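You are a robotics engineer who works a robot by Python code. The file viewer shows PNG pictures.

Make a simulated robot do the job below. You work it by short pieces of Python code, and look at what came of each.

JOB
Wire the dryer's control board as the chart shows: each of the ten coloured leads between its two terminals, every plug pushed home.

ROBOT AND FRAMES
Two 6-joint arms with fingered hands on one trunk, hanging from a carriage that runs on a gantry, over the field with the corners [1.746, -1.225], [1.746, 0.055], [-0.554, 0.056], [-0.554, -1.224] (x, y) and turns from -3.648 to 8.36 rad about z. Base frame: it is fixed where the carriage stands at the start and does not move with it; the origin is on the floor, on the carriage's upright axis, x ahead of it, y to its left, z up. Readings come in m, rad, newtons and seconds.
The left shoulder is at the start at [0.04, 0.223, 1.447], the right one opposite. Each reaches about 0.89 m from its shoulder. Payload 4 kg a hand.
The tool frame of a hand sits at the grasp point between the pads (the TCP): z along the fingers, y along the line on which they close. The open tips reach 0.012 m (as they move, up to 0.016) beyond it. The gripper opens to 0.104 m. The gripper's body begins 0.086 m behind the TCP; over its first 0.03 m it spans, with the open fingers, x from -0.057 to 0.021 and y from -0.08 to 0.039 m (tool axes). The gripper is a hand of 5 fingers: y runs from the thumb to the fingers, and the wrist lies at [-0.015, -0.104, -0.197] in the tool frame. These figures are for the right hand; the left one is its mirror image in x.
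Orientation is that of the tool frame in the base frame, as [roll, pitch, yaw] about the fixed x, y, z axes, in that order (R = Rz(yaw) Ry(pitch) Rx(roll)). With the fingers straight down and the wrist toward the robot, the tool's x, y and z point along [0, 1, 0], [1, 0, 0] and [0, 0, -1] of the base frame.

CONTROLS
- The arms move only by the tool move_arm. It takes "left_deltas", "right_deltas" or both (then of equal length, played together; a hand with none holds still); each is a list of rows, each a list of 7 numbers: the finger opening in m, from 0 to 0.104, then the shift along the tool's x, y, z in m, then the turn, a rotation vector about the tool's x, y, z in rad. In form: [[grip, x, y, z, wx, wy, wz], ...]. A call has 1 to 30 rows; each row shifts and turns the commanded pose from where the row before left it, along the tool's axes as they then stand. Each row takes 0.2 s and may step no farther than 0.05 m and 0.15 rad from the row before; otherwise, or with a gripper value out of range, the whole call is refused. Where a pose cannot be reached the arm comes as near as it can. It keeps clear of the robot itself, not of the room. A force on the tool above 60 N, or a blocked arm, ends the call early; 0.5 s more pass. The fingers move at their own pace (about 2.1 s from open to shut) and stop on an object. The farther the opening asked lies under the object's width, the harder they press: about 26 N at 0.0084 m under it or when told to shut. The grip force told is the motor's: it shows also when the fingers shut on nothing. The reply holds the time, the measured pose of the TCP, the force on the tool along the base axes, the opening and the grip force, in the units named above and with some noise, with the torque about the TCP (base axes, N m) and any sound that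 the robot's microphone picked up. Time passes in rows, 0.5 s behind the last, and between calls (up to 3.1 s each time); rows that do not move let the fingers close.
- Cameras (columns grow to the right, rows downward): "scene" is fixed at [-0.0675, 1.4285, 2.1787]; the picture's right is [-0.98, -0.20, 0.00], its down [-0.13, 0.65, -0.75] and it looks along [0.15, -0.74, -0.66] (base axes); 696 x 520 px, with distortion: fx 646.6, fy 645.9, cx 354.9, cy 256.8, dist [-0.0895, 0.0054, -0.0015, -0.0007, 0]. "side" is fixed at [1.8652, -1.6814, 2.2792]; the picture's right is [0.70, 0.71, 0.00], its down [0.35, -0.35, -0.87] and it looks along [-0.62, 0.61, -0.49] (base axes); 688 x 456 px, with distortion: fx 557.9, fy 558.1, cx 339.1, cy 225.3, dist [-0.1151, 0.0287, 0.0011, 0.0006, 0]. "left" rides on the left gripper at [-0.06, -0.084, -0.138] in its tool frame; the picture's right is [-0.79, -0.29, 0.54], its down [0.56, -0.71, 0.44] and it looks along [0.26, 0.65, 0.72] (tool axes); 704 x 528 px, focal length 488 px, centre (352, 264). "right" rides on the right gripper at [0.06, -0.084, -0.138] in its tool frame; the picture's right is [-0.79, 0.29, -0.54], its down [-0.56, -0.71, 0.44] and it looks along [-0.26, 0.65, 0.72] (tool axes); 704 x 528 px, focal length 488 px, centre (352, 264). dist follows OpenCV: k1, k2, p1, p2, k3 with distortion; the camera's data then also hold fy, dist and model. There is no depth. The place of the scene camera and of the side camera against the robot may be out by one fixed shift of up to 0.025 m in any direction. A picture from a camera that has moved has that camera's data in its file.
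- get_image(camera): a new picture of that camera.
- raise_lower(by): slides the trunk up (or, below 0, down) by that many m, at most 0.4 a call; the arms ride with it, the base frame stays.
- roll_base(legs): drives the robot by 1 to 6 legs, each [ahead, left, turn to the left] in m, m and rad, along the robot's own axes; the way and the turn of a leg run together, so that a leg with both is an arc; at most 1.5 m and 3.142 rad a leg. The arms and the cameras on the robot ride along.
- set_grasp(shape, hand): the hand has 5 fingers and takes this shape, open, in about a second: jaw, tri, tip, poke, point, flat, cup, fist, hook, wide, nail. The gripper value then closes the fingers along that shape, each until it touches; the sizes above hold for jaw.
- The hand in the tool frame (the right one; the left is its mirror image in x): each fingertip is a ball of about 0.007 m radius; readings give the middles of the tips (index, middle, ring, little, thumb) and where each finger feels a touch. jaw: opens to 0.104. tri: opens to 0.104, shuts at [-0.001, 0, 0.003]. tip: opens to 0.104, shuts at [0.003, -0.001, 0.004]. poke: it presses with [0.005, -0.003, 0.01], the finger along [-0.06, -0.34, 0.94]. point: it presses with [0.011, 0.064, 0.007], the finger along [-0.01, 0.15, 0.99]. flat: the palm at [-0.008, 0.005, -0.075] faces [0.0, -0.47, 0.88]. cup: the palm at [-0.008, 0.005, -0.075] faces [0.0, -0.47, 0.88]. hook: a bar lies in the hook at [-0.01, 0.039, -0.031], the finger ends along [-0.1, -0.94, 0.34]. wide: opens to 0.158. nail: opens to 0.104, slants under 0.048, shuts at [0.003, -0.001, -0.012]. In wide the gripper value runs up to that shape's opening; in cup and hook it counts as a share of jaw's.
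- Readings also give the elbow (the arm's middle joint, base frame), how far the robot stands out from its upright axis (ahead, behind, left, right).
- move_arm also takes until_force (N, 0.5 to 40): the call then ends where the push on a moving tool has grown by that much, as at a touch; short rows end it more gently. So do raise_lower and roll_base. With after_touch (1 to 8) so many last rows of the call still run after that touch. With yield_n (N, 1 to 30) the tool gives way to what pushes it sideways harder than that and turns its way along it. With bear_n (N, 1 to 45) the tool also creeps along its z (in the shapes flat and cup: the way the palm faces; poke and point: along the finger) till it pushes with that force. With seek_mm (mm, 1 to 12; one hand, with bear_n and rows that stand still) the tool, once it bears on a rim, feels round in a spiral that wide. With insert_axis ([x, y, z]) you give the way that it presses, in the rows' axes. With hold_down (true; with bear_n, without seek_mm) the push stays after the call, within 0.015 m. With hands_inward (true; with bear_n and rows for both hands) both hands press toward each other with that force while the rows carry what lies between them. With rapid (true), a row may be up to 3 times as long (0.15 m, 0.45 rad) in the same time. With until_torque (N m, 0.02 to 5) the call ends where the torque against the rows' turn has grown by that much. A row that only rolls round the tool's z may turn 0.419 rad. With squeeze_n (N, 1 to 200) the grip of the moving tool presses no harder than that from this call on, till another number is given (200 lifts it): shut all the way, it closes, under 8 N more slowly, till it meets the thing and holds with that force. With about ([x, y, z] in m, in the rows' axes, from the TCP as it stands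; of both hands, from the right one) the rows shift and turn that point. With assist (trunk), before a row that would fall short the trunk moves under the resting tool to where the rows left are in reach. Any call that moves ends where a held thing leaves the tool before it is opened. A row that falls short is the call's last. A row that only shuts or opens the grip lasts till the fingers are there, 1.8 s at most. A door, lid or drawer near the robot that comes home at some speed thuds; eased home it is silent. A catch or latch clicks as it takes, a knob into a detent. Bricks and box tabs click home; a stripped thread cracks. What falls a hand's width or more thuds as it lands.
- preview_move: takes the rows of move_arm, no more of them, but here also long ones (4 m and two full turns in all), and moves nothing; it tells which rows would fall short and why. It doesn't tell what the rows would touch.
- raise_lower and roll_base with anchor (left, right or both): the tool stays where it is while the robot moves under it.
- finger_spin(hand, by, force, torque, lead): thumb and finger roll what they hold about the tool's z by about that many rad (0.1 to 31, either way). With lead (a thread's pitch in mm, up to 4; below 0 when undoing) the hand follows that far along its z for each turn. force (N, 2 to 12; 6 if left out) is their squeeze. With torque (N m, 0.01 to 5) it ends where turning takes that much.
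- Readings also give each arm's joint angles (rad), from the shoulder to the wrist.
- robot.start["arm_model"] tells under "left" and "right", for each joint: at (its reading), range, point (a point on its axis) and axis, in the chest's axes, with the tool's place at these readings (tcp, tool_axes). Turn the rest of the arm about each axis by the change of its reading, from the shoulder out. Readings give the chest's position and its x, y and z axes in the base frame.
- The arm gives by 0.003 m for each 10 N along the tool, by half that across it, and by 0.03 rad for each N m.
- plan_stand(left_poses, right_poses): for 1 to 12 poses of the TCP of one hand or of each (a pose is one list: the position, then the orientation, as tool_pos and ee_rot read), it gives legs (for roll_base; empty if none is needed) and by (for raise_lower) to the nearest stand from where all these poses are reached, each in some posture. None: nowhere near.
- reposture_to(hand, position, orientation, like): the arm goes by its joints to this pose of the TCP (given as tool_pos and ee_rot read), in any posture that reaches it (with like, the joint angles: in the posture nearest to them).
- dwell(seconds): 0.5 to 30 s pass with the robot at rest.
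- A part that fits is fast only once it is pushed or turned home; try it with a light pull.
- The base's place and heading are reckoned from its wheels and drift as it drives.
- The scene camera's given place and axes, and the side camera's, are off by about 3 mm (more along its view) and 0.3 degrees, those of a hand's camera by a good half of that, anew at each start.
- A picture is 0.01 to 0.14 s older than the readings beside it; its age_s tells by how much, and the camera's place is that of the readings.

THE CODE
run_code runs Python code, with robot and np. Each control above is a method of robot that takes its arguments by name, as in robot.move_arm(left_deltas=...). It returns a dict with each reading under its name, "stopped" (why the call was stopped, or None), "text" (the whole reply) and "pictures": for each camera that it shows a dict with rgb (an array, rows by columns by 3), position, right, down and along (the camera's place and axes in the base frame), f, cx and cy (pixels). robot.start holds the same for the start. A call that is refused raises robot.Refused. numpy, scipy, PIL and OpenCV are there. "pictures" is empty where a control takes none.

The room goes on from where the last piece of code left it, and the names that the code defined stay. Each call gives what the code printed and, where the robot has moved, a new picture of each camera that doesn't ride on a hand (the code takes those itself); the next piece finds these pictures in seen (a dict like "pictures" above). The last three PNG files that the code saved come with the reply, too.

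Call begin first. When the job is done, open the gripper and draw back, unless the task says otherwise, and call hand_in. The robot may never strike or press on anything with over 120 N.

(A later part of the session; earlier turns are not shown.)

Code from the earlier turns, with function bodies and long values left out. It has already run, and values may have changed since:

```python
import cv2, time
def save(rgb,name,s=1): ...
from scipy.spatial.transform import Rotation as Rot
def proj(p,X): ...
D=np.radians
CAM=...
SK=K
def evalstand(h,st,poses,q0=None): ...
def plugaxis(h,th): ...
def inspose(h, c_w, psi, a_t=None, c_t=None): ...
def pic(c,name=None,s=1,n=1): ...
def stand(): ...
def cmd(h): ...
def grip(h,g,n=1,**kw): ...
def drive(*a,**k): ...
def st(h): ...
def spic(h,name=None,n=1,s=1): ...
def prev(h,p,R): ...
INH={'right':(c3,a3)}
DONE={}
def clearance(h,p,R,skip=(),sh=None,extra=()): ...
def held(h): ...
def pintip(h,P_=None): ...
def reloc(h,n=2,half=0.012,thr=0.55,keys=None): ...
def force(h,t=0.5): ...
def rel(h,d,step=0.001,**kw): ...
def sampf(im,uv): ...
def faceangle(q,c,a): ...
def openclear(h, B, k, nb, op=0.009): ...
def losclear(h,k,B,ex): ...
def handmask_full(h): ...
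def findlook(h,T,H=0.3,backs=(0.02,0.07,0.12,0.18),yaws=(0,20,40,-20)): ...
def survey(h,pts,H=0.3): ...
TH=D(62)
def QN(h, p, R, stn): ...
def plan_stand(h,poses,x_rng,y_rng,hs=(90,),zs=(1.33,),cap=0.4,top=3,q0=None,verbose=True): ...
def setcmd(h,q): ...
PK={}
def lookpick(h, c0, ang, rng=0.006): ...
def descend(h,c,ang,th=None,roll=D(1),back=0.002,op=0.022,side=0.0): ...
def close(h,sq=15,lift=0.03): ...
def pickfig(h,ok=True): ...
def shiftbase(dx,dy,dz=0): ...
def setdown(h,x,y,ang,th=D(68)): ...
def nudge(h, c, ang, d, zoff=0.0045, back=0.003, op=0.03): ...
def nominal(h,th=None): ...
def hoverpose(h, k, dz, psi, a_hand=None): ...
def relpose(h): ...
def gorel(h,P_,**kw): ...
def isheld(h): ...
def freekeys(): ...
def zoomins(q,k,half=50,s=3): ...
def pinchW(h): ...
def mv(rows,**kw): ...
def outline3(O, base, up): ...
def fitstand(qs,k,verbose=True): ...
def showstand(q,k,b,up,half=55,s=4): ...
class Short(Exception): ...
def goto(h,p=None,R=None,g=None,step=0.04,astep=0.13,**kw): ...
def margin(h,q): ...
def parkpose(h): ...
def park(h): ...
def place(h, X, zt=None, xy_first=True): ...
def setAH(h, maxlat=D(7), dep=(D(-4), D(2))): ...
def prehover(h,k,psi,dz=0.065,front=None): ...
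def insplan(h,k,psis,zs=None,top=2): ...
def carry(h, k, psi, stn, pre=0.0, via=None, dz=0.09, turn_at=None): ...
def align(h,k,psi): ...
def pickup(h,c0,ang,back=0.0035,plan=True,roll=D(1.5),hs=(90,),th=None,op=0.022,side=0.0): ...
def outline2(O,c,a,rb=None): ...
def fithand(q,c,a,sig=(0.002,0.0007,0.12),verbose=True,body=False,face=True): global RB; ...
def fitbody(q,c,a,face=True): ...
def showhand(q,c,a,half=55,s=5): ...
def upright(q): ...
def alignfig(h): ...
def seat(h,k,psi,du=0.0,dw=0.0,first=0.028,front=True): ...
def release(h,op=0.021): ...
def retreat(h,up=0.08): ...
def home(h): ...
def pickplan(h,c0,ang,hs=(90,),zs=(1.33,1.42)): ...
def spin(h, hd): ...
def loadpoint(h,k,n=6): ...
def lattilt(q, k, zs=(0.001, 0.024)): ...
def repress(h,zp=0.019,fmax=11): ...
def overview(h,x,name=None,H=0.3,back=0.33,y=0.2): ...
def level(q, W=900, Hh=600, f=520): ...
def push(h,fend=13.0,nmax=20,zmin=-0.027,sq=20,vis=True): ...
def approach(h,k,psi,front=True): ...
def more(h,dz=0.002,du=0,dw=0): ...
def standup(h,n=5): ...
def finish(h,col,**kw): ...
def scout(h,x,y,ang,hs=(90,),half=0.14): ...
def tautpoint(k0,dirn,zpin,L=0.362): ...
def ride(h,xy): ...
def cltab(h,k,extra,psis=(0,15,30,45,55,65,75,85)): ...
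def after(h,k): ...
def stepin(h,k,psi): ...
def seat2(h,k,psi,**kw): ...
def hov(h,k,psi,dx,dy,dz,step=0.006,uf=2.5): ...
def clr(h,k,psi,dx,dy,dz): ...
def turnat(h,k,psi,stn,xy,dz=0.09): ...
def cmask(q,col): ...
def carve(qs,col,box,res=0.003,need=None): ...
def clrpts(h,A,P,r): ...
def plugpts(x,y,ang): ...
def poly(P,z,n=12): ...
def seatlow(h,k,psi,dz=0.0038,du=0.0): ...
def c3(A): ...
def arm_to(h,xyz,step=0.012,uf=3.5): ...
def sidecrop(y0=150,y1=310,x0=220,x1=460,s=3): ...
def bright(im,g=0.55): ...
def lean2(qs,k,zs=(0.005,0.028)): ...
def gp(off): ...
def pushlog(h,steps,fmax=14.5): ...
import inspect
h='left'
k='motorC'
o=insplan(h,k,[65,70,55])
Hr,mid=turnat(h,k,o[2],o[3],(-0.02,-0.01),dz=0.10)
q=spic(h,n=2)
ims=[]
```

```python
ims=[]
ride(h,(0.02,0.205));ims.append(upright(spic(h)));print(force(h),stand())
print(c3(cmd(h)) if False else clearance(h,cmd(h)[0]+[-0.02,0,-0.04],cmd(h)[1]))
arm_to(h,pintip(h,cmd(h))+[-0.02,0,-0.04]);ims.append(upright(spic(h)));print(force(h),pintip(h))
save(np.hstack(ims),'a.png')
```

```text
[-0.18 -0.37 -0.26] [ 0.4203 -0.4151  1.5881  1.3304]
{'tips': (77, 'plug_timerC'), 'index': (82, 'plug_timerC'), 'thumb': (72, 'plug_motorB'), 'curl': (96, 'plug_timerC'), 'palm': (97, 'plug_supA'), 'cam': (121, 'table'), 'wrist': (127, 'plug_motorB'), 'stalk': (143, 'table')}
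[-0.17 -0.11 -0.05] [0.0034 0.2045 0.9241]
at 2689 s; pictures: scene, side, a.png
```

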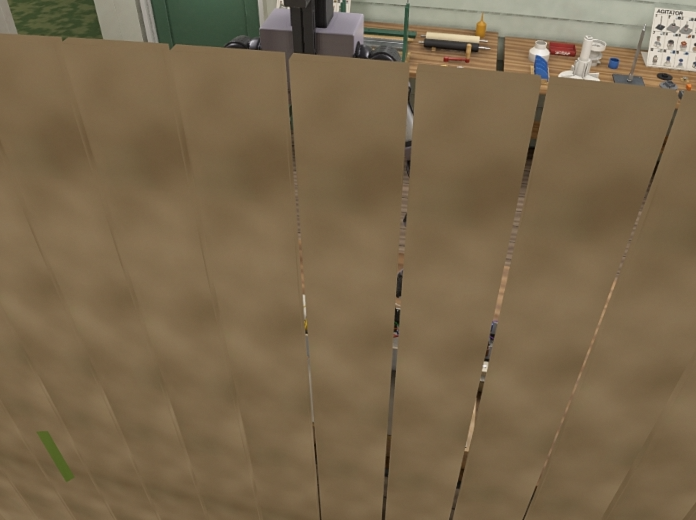

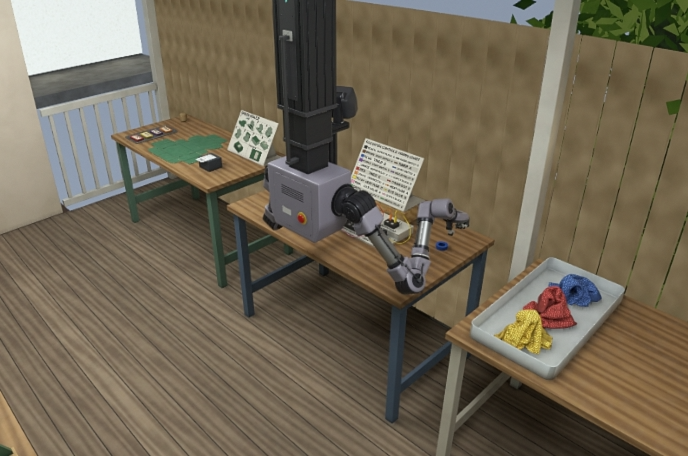

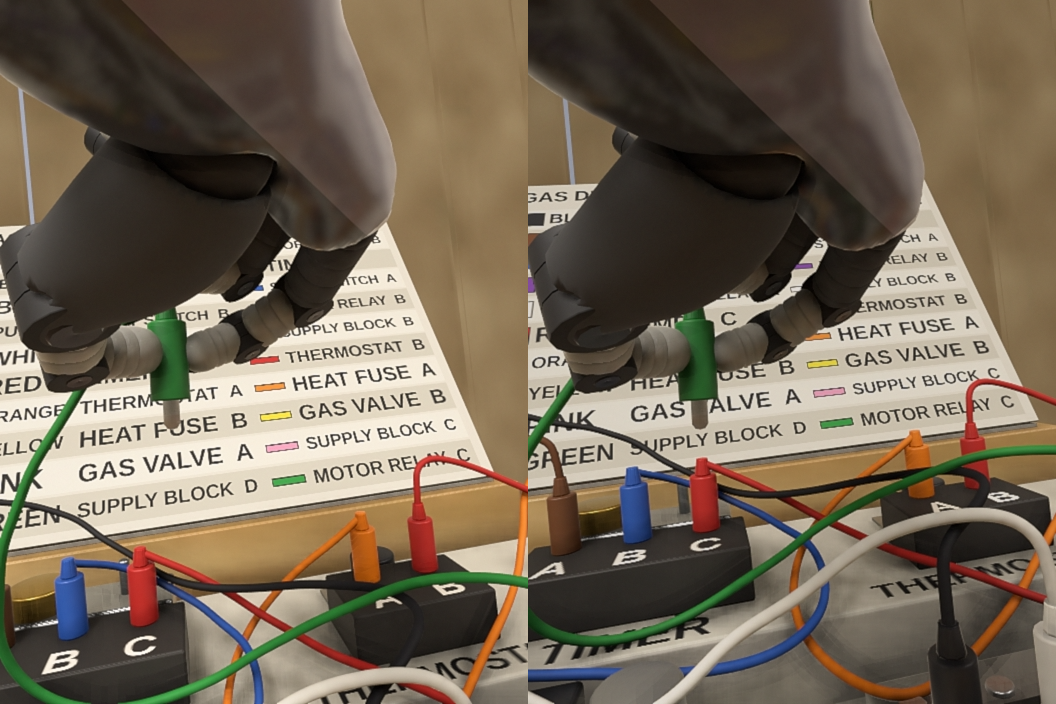

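```python
ride(h,(-0.023,0.160));print(stand())
print(prev(h,*hoverpose(h,k,-0.014,D(o[2]))))
q1=hov(h,k,o[2],0,-0.005,0.06,step=0.008)
q=reloc(h,half=0.02,keys=freekeys());INH[h]=fithand(q,*INH[h]);setAH(h)
save(np.hstack([upright(q),cv2.resize(showhand(q,*INH[h],50,4),(704,704))]),'a.png')
```

```text
[ 0.3984 -0.462   1.5882  1.3301]
every row is in reach
register ['motorC'] corr mm/mrad [ 0.4  0.1  0.  -0. ] maxres 0.0
  reloc vs cmd mm [-1.8 -0.9 -1.6] [-5.  1.  3.]
  inhand ang [ 1.2 -1.3] score 3.53 face -1.9 rb 6.24 c [ -4.1  -4.4 -10.2] a [-0.836 -0.273  0.476]
  lean in hand lat,depth [-2.3  0.5]
at 2693 s; pictures: scene, side, a.png
```

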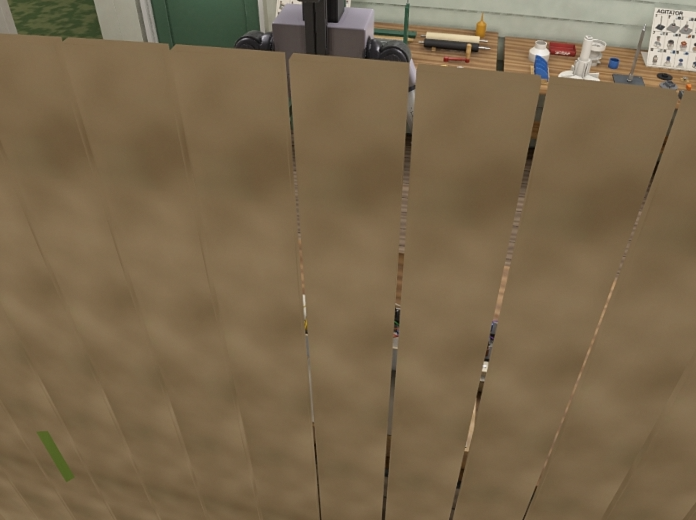

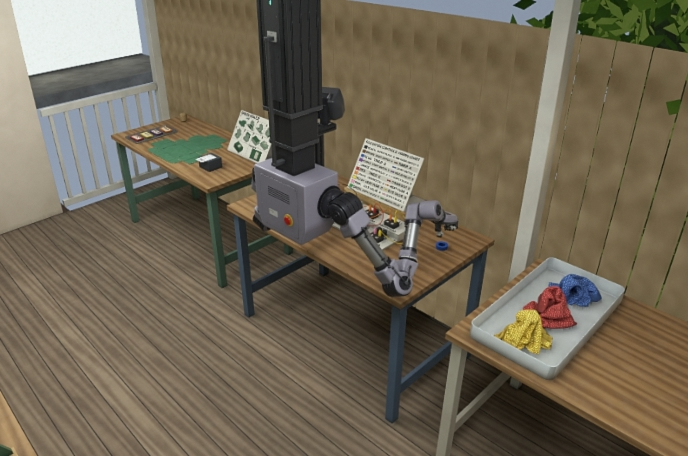

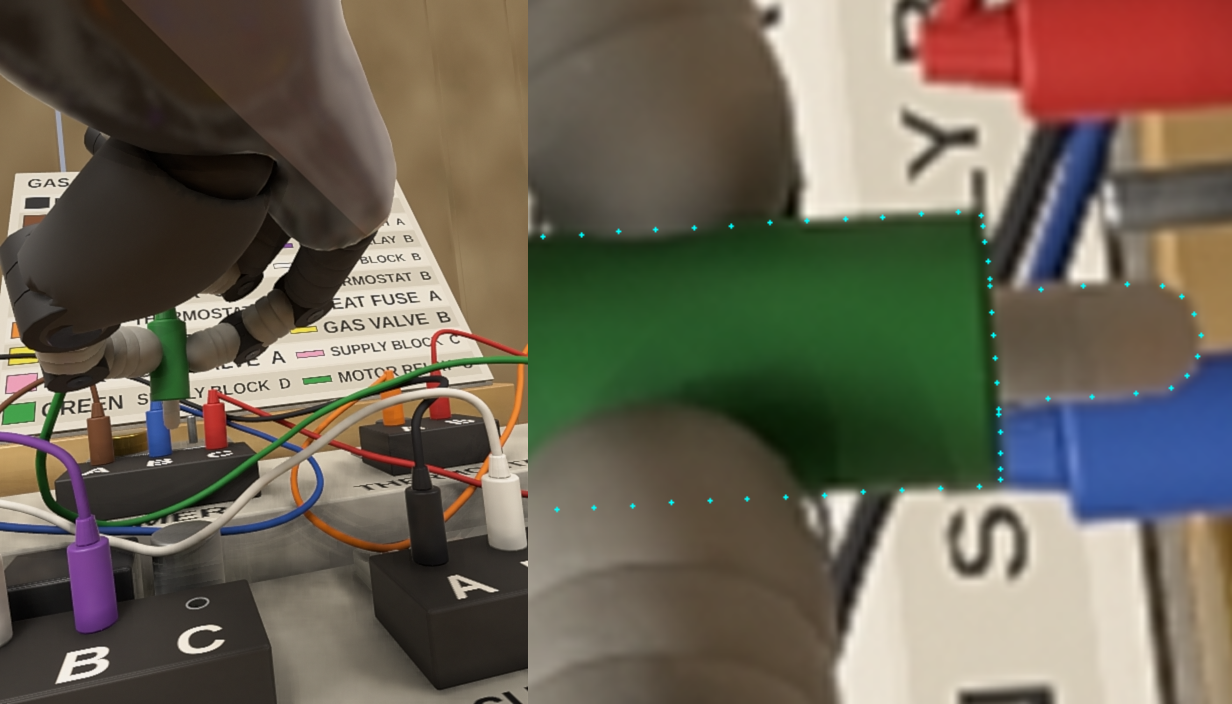

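```python
q1=hov(h,k,o[2],0.002,-0.012,0.045,step=0.008)
q2=hov(h,k,o[2],0.002,-0.008,0.026,step=0.006);print(force(h))
q3=reloc(h,keys=freekeys())
save(np.hstack([upright(q1),upright(q3)]),'a.png')
```

```text
[0.17 0.18 0.42]
register ['motorC'] corr mm/mrad [0.7 1.5 1.1 0. ] maxres 0.01
  reloc vs cmd mm [ 0.5  0.2 -0.7] [2. 0. 4.]
at 2697 s; pictures: scene, side, a.png
```

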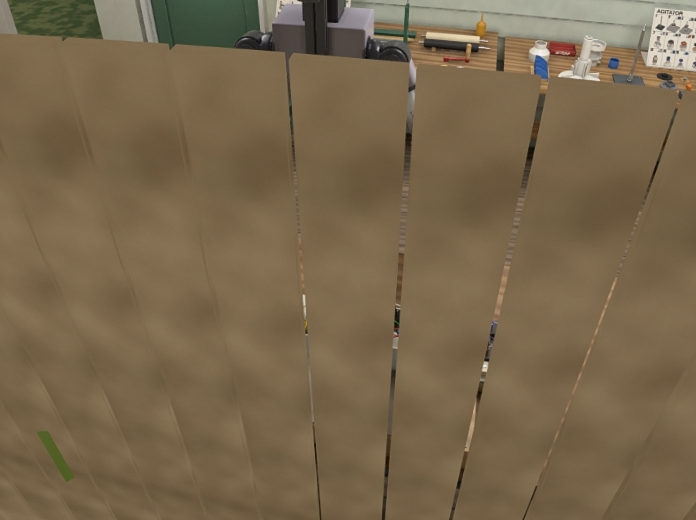

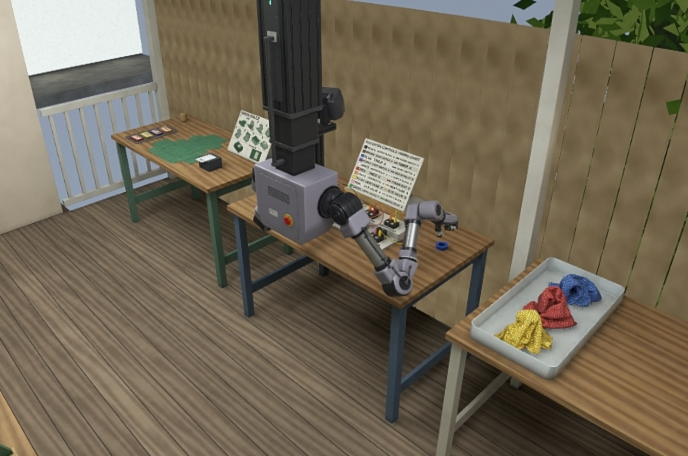

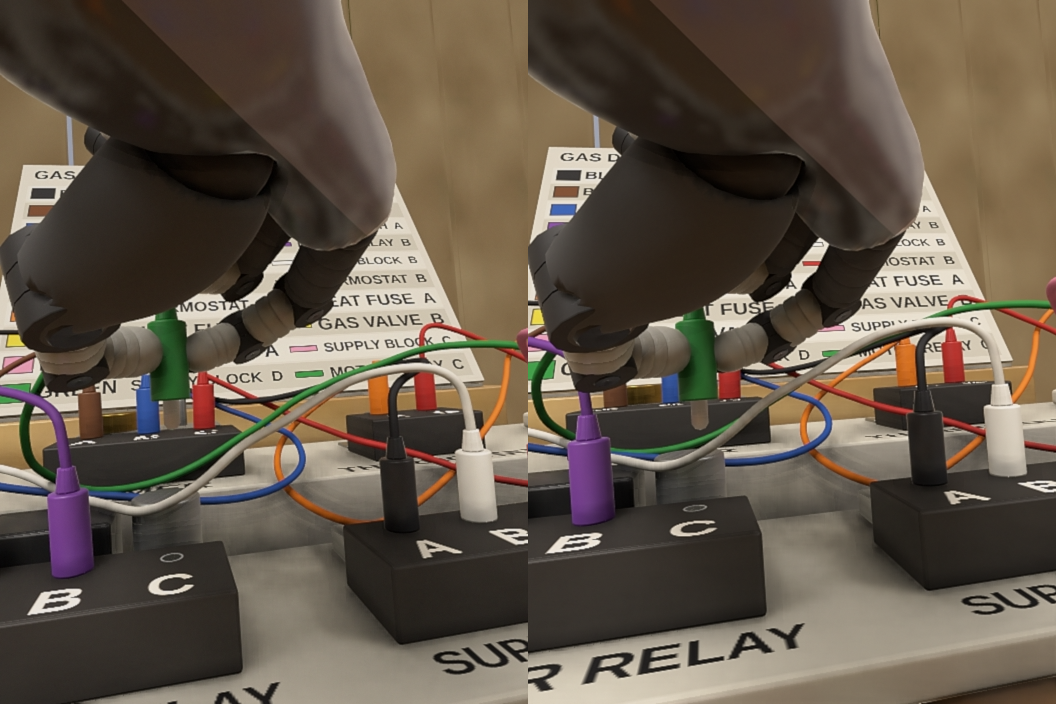

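```python
seat2(h,k,o[2])
```

```text
clearance [(1, 'thumb', 'motor'), (6, 'tips', 'motor'), (14, 'index', 'motor'), (18, 'cam', 'table')]
register ['motorC'] corr mm/mrad [-1.2 -0.2 -0.1 -0. ] maxres 0.0
  reloc vs cmd mm [ 0.8 -0.2  1. ] [ 3.  0. -4.]
  inhand ang [-2.3 -0.8] score 2.99 face 0.7 rb 6.36 c [ -4.1  -4.5 -10. ] a [-0.851 -0.29   0.439]
  seat force u,w,z [-0.2 -0.6  2.4] F0 [-0.05 -0.03 -0.42] tilt u,w deg [-5.9 -0.3] slip -0.7 tip [ 0.6  2.1 -1.7]
at 2703 s; pictures: scene, side, m.png
```

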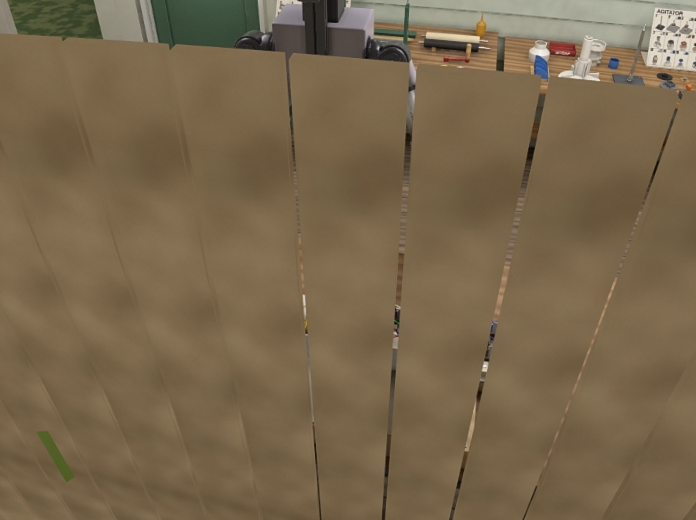

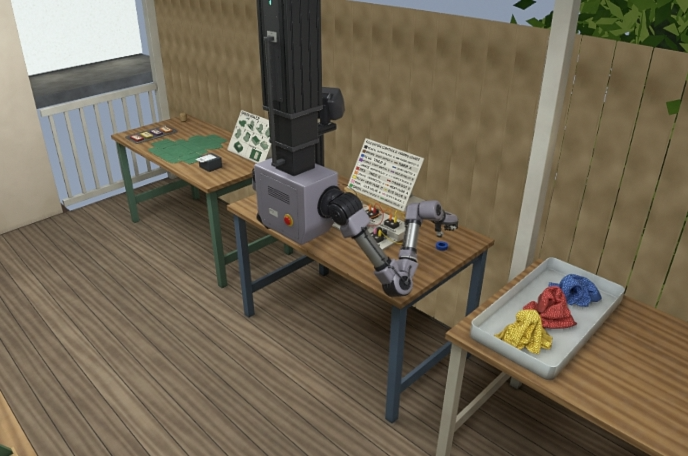

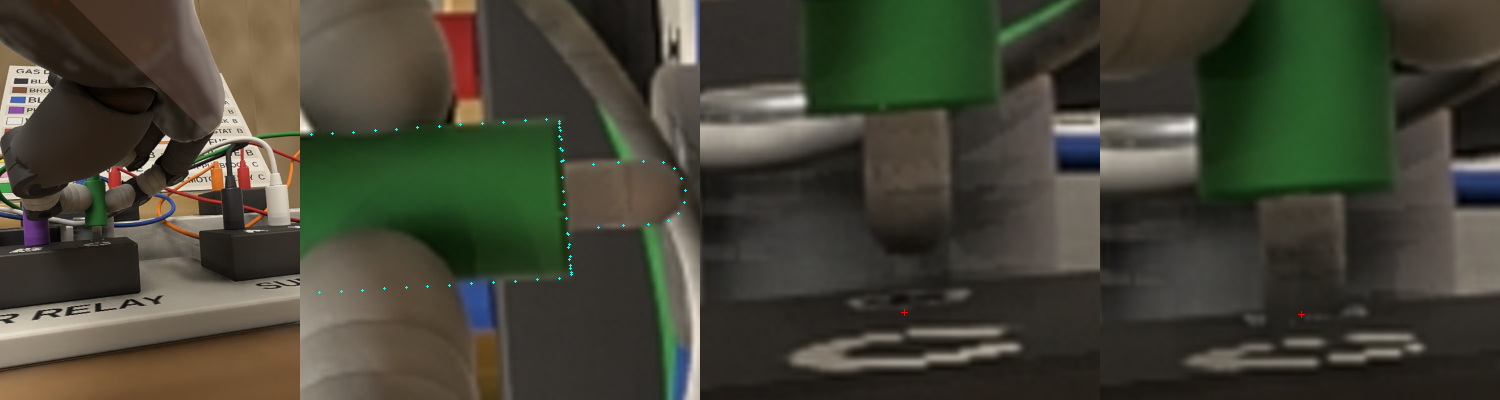

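```python
q=pic(h,n=2);INH[h]=fitbody(q,*fitbody(q,*INH[h]));standup(h,n=3)
q2=pic(h,n=2);c,a=fitbody(q2,*INH[h]);aw=q2['tool'][1]@a;print(np.degrees([aw@PK['u'],aw@PK['w']]),force(h)-PK['F0'],(pinchW(h)-SK[k])*1e3,(q2['position']-SK[k])*1e3)
save(np.hstack([bright(zoomins(q,k,40,5)),bright(zoomins(q2,k,40,5)),showhand(q2,c,a,50,4)]),'m.png')
```

```text
standup t(-6,-0) F(0.3,-0.7,2.0) | t(-2,1) F(1.1,-0.6,3.2) | t(-7,1) F(1.7,-1.4,2.9)
[-3.8121  0.6058] [2.12 2.53 3.01] [ 3.0745 -1.1335 22.3564] [  -0.0799 -162.8885   10.7542]
at 2706 s; pictures: scene, side, m.png
```

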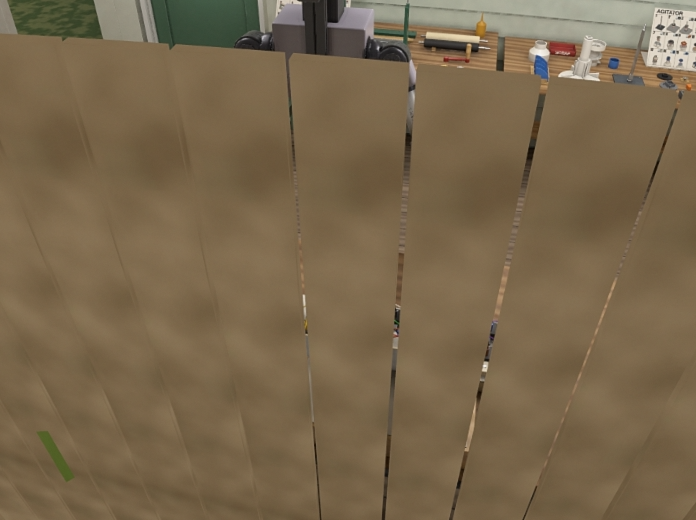

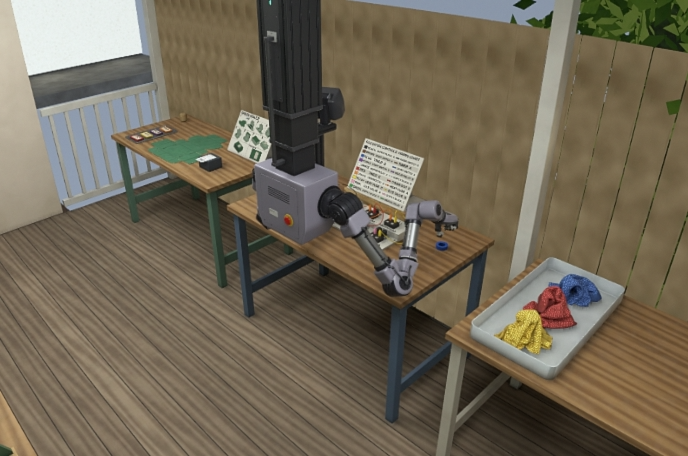

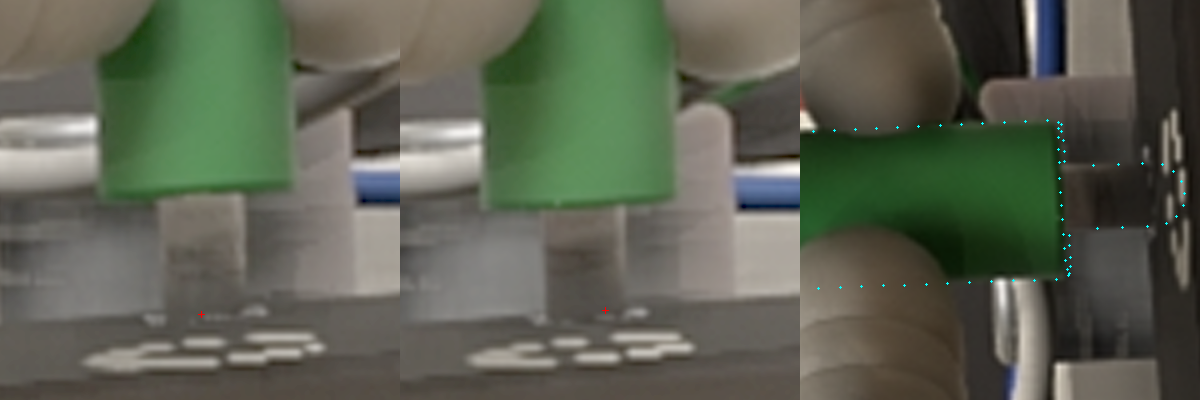

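```python
grip(h,0.0,1,squeeze_n=20);print(PK['u'],PK['w'])
ims=pushlog(h,[(0.9,0,0.5),(0.2,0,1.5),(-0.2,0,1.5),(-0.3,0,1.5)],fmax=13);st(h)
save(np.hstack([bright(zoomins(x,k,40,5)) for x in ims[-4:]]),'m.png');save(upright(ims[-1]),'a.png')
```

```text
[0.006 1.    0.   ] [-1.     0.006  0.   ]
(0.9,0.0,0.5) F(1.8,-1.6,3.5) z22.5 | (0.2,0.0,1.5) F(2.0,-2.4,4.8) z22.0 | (-0.2,0.0,1.5) F(2.2,-2.5,6.0) z20.7 | (-0.3,0.0,1.5) F(1.8,-2.6,7.0) z19.6
  F [2.9, 3.0, 6.6] w 0.0036 gf 19.4 tips [-0.0071, 0.0078, -0.0115] [0.0016, -0.0127, -0.013] [('left_touch', [[-0.0043, 0.0043, -0.0087], None, None, None, [-0.0009, -0.0073, -0.0106]])]
at 2711 s; pictures: scene, side, m.png, a.png
```

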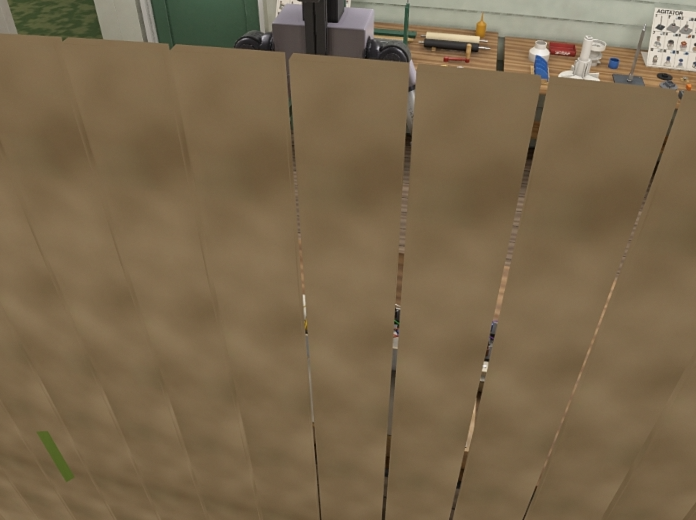

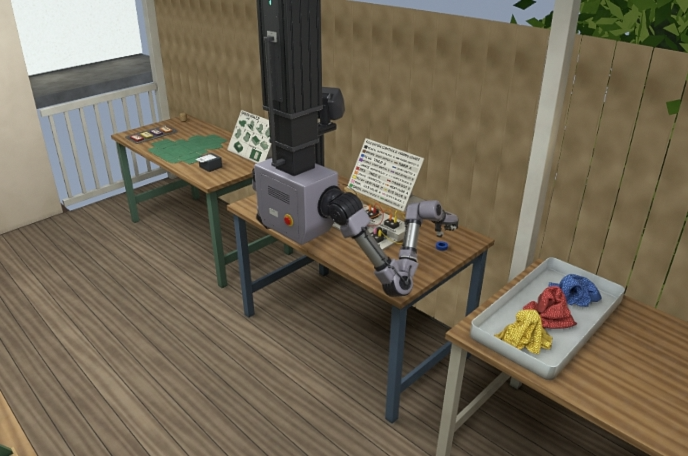

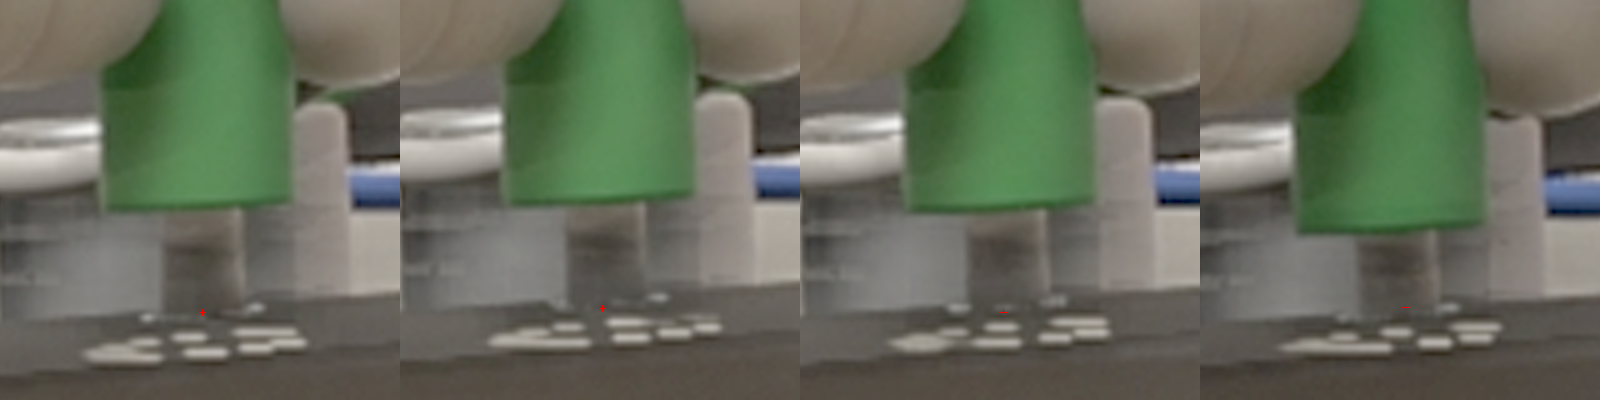

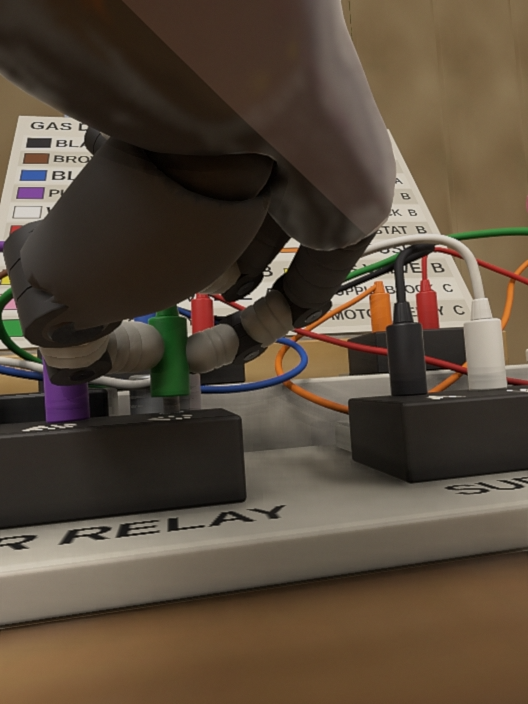

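```python
ims=pushlog(h,[(0,-0.5,1.5),(0,-0.2,1.5),(0,0,1.5),(0,0,1.5)],fmax=13);st(h)
save(np.hstack([bright(zoomins(x,k,40,5)) for x in ims[-4:]]),'m.png');save(upright(ims[-1]),'a.png')
```

```text
(0.0,-0.5,1.5) F(1.6,-1.6,9.7) z19.8 | (0.0,-0.2,1.5) F(1.2,-2.7,10.9) z19.6 | (0.0,0.0,1.5) F(1.6,-1.1,9.0) z15.2 | (0.0,0.0,1.5) F(0.7,-2.3,9.3) z14.7
  F [1.4, 0.4, 9.4] w 0.0037 gf 20.1 tips [-0.0071, 0.0078, -0.0115] [0.0023, -0.0119, -0.0134] [('left_touch', [[-0.0059, 0.004, -0.0085], None, None, None, [-0.0001, -0.0073, -0.0103]])]
at 2715 s; pictures: scene, side, m.png, a.png
```

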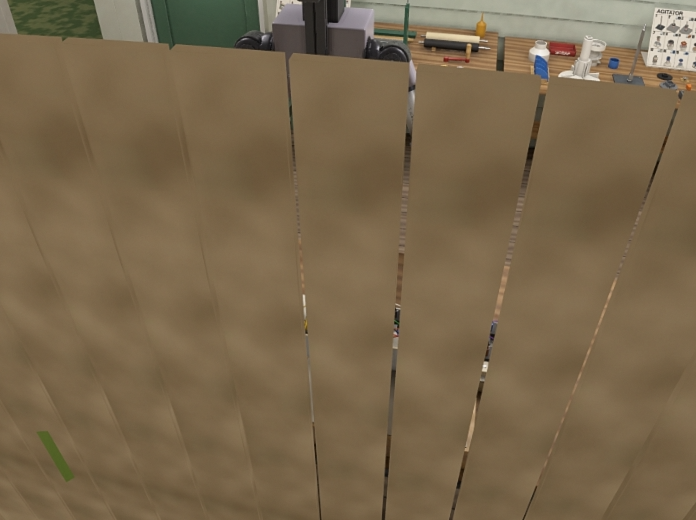

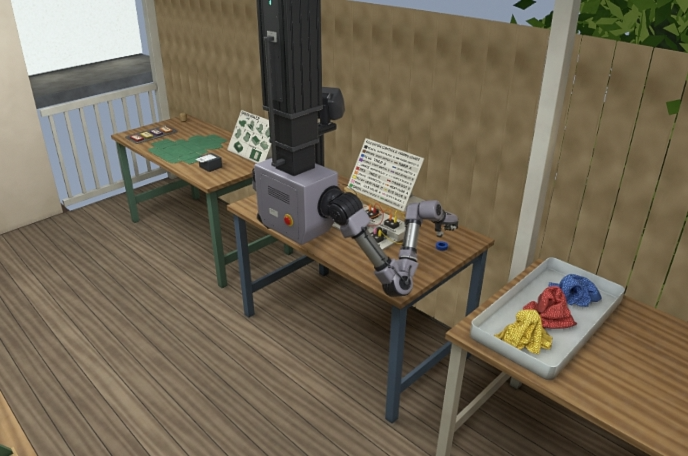

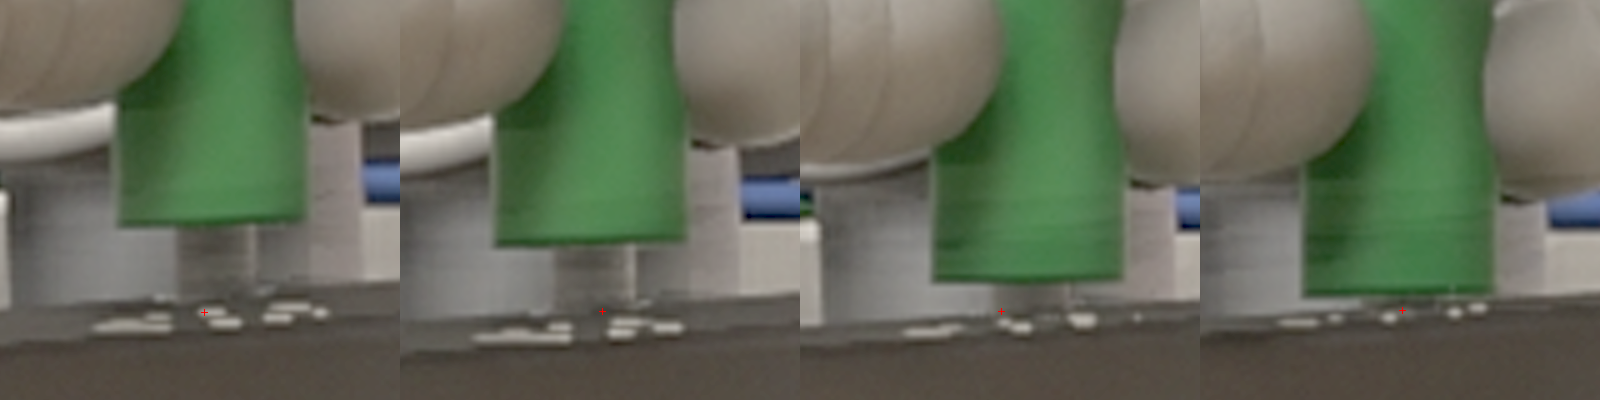

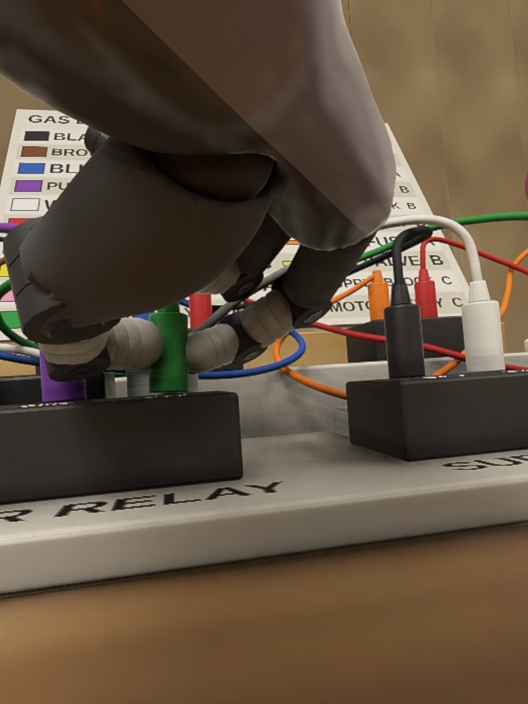

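```python
ims=pushlog(h,[(0,0.3,1.2),(0,0.2,1.2)]+[(0,0,1.0)]*5,fmax=13.2);st(h)
q=release(h);DONE[k]='green';print('side lean',np.degrees(lattilt(q,k)))
save(np.hstack([bright(zoomins(ims[-1],k,40,5)),bright(zoomins(q,k,40,5)),cv2.resize(upright(q),(300,400))]),'m.png')
```

```text
(0.0,0.3,1.2) F(0.7,-2.4,9.9) z14.8 | (0.0,0.2,1.2) F(0.1,-3.0,13.2) z14.6
  F [3.0, 0.8, 12.3] w 0.0037 gf 20.1 tips [-0.0071, 0.0078, -0.0115] [0.0033, -0.011, -0.0127] [('left_touch', [[-0.0051, 0.0043, -0.0085], None, None, None, [0.0002, -0.0069, -0.009]])]
side lean 1.969460488419933
at 2722 s; pictures: scene, side, m.png
```

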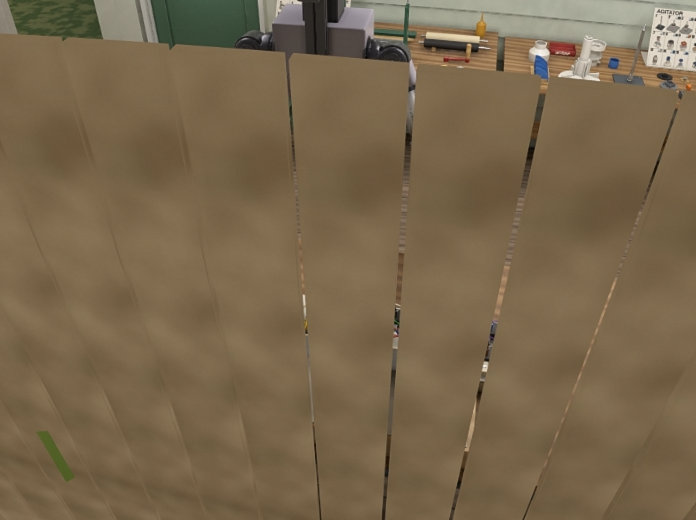

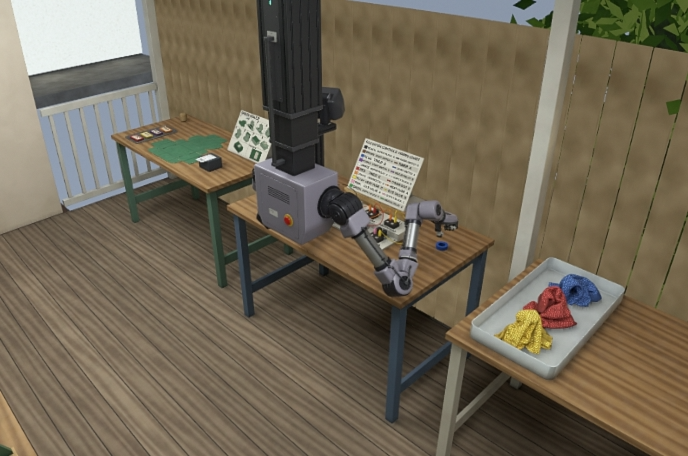

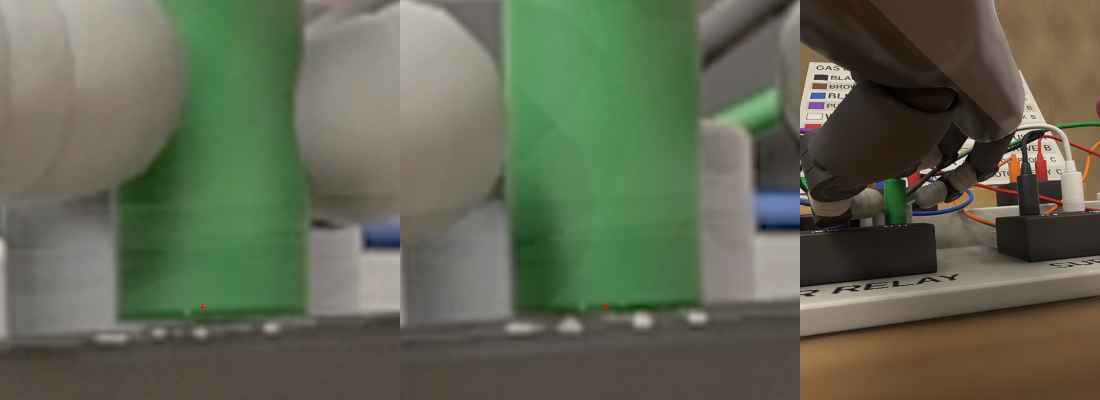

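```python
after(h,k)
```

```text
motorC base mm [-0.6 -0.   1. ] lean x,y deg [0.4 3.7] 3.3
at 2737 s; pictures: scene, side, a.png
```

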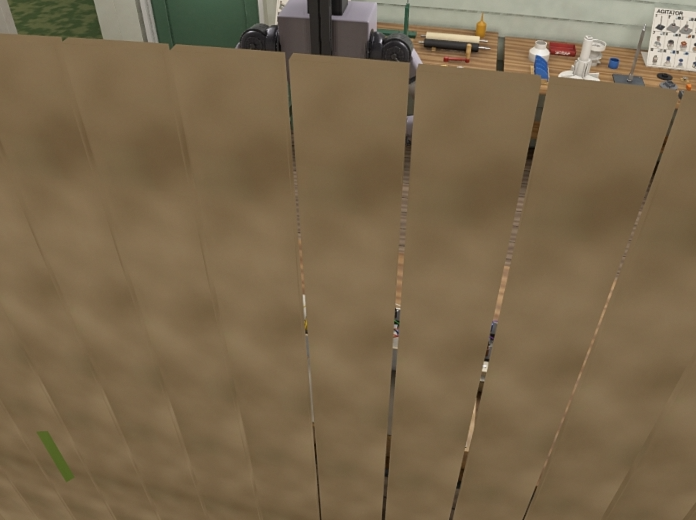

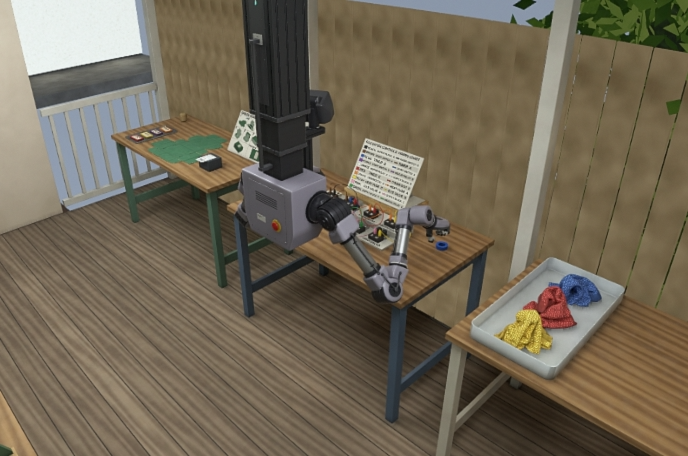

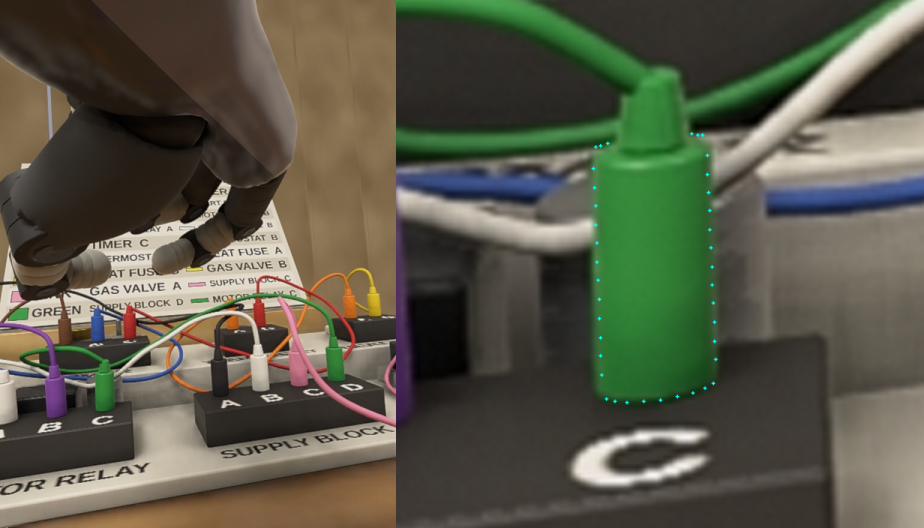

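```python
h='left'
def grazepose(h,x,ys,zs,dist,pitch=15,psi=65):
    sg=1 if h=='right' else -1
    p,R=inspose(h,[0,0,0],D(psi*sg),a_t=plugaxis(h,TH),c_t=np.zeros(3))
    R=Rot.from_rotvec([D(pitch),0,0]).as_matrix()@R
    C=np.array([x,ys-dist,zs]);return C-R@CAM[h]['p'],R
for pit in (0,10,15,20):
    B=grazepose(h,-0.05,0.166,0.839,0.23,pit);print(pit,B[0].round(3),clearance(h,*B))
    B=grazepose(h,-0.05,0.286,0.872,0.25,pit);print(pit,B[0].round(3),clearance(h,*B))
    for stn in [(0.34,-0.55,np.pi/2,1.33),(0.34,-0.6,np.pi/2,1.33)]:
        m,Q,ze=evalstand(h,stn,[grazepose(h,-0.05,0.166,0.839,0.23,pit),B],np.array([0.3,0.4,0,1.2,1.5,-0.5,-2.2]));print('   ',stn,round(m,2),round(ze,2),Q[0].round(2))
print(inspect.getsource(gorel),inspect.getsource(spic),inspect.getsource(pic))
```

```text
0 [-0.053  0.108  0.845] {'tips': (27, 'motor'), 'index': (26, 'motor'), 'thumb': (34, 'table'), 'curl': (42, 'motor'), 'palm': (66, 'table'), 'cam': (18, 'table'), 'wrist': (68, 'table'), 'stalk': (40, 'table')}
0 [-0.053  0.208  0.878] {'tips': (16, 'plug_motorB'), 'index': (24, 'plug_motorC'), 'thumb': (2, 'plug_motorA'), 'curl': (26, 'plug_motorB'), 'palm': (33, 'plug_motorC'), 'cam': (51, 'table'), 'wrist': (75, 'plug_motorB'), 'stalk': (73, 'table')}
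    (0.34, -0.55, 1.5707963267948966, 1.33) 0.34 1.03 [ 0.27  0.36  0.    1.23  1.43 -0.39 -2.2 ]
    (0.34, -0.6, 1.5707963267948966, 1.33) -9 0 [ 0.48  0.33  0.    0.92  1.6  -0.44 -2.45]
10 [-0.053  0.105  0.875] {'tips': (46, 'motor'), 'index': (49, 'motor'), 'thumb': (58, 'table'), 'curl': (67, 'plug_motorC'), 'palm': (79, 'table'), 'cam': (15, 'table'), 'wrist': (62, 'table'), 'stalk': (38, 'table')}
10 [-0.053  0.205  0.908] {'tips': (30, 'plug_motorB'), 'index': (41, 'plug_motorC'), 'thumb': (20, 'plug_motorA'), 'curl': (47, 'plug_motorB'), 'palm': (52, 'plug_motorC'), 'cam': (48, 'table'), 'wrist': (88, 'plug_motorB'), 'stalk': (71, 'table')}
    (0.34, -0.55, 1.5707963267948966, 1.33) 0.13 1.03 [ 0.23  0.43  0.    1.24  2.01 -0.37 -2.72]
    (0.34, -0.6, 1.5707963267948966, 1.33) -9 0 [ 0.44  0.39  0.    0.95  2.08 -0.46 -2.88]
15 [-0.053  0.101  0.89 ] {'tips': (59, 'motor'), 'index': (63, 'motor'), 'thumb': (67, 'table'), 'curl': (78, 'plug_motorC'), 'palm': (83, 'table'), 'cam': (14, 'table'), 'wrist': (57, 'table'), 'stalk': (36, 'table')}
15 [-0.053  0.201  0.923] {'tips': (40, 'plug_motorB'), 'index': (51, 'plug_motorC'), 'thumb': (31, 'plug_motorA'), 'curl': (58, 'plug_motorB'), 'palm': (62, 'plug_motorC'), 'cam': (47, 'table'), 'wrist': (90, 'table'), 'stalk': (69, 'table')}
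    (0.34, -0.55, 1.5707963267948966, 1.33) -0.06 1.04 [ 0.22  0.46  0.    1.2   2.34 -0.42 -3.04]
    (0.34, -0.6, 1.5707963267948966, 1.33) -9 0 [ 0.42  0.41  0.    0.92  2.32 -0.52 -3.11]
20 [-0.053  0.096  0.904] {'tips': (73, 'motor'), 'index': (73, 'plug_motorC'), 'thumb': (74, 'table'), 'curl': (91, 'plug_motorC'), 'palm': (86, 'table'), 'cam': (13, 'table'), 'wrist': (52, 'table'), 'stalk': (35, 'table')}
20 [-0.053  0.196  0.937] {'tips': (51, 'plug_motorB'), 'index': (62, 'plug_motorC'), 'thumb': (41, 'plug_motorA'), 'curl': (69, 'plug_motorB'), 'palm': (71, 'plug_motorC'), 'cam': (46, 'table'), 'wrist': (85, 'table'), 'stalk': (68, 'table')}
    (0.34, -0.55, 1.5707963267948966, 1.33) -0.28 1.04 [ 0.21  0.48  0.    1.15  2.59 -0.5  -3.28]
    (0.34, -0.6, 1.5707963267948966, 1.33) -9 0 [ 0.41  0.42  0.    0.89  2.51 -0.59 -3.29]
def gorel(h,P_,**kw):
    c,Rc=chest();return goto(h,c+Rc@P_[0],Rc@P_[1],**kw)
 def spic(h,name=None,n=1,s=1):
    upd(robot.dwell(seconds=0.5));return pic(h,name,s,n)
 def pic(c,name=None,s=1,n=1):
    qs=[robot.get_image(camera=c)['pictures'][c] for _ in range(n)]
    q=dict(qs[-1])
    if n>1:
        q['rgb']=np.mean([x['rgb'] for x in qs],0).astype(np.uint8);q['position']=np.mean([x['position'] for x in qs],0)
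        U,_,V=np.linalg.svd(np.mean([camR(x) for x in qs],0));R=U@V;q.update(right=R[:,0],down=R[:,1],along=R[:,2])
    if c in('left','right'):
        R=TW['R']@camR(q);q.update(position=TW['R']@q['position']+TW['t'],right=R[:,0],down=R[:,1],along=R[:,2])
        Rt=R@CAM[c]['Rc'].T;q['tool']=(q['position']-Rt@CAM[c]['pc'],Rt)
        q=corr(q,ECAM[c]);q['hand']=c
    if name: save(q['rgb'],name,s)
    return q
at 2737 s; pictures: none, as the robot has not moved
```

```python
res=[]
for psi in (35,45,55,65):
  for pit in (12,18):
    A=grazepose(h,0,0.166,0.840,0.24,pit,psi);B=grazepose(h,0,0.286,0.873,0.29,pit,psi)
    ca=min(v[0] for v in clearance(h,*A).values());cb=min(v[0] for v in clearance(h,*B).values());best=(-9,)
    for dx in (0.2,0.28,0.36,0.44):
        for y in (-0.45,-0.5,-0.55,-0.6):
            m,Q,ze=evalstand(h,(dx,y,np.pi/2,1.33),[A,B],np.array([0.3,0.4,0,1.2,1.3,-0.5,-1.8]))
            if m>best[0] and ze>0.95: best=(round(m,2),dx,y,Q[0].round(2))
    print(psi,pit,ca,cb,best)
```

```text
35 12 16 38 (np.float64(0.18), 0.44, -0.45, array([-0.17,  0.59,  0.  ,  1.61,  1.81,  0.32, -2.21]))
35 18 14 47 (np.float64(0.26), 0.36, -0.45, array([-0.21,  0.39,  0.  ,  1.74,  1.62,  0.36, -2.21]))
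45 12 16 34 (np.float64(0.14), 0.44, -0.5, array([ 0.03,  0.38,  0.  ,  1.31,  0.44,  0.19, -1.09]))
45 18 14 47 (np.float64(0.33), 0.44, -0.55, array([ 0.2 ,  0.33,  0.  ,  1.04,  0.17,  0.38, -0.87]))
55 12 16 33 (np.float64(0.09), 0.36, -0.55, array([ 0.14,  0.39,  0.  ,  1.37,  2.05, -0.14, -2.75]))
55 18 14 47 (np.float64(0.34), 0.44, -0.45, array([-0.13,  0.42,  0.  ,  1.35,  0.07,  0.44, -0.73]))
65 12 16 36 (np.float64(0.26), 0.36, -0.55, array([ 0.16,  0.39,  0.  ,  1.35,  1.98, -0.31, -2.72]))
65 18 14 47 (np.float64(0.17), 0.2, -0.55, array([ 0.1 ,  0.03,  0.  ,  1.52,  1.73, -0.23, -2.82]))
at 2737 s; pictures: none, as the robot has not moved
```

```python
GZ={}
def relevel(q,X,wmm=90,hmm=62,ppm=8,dz=0.018):
    # level crop about X, ppm pixels a mm at X's distance
    o=q['position'];X=np.array(X)+[0,0,dz];d=X-o;d/=np.linalg.norm(d);r=np.cross(d,[0,0,1]);r/=np.linalg.norm(r);dn=np.cross(d,r)
    W,H_=wmm*ppm,hmm*ppm;U,V_=np.meshgrid((np.arange(W)-W/2)/ppm/1e3,(np.arange(H_)-H_/2)/ppm/1e3)
    P=X+U.reshape(-1,1)*r+V_.reshape(-1,1)*dn;uv=proj(q,P).astype(np.float32)
    return cv2.remap(np.asarray(q['rgb']).astype(np.uint8),uv[:,0].reshape(H_,W),uv[:,1].reshape(H_,W),cv2.INTER_CUBIC)
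def graze(x,row,first=False,dist=None):
    ys,zs,d0=(0.166,0.840,0.24) if row=='lo' else (0.286,0.872,0.30)
    B=grazepose(h,x,ys,zs,dist or d0,12,65);cl=clearance(h,*B);m=min(v[0] for v in cl.values())
    if m<10: print(cl);raise Short('tight')
    U=(np.array([B[0][0],B[0][1],0.96]),B[1]);t=prev(h,*U)
    if 'every' not in t: print(t);raise Short('reach')
    goto(h,*U,step=0.02,astep=0.09,until_force=None if first else 4)
    r=goto(h,*B,step=0.012,until_force=3)
    if r['stopped']: print('touch',force(h))
    q=spic(h,n=4);GZ[(x,row)]=q;goto(h,*U,step=0.015,until_force=4);return q
drive(-0.19+0.36,-0.55,np.pi/2)
q1=graze(-0.19,'lo',first=True);q2=graze(-0.18,'up')
save(np.hstack([bright(relevel(q1,[-0.19,0.166,0.8354])),bright(relevel(q2,[-0.18,0.286,0.8677]))]),'m.png');save(np.hstack([upright(q1),upright(q2)]),'a.png')
```

```text
at 2759 s; pictures: scene, side, m.png, a.png
```

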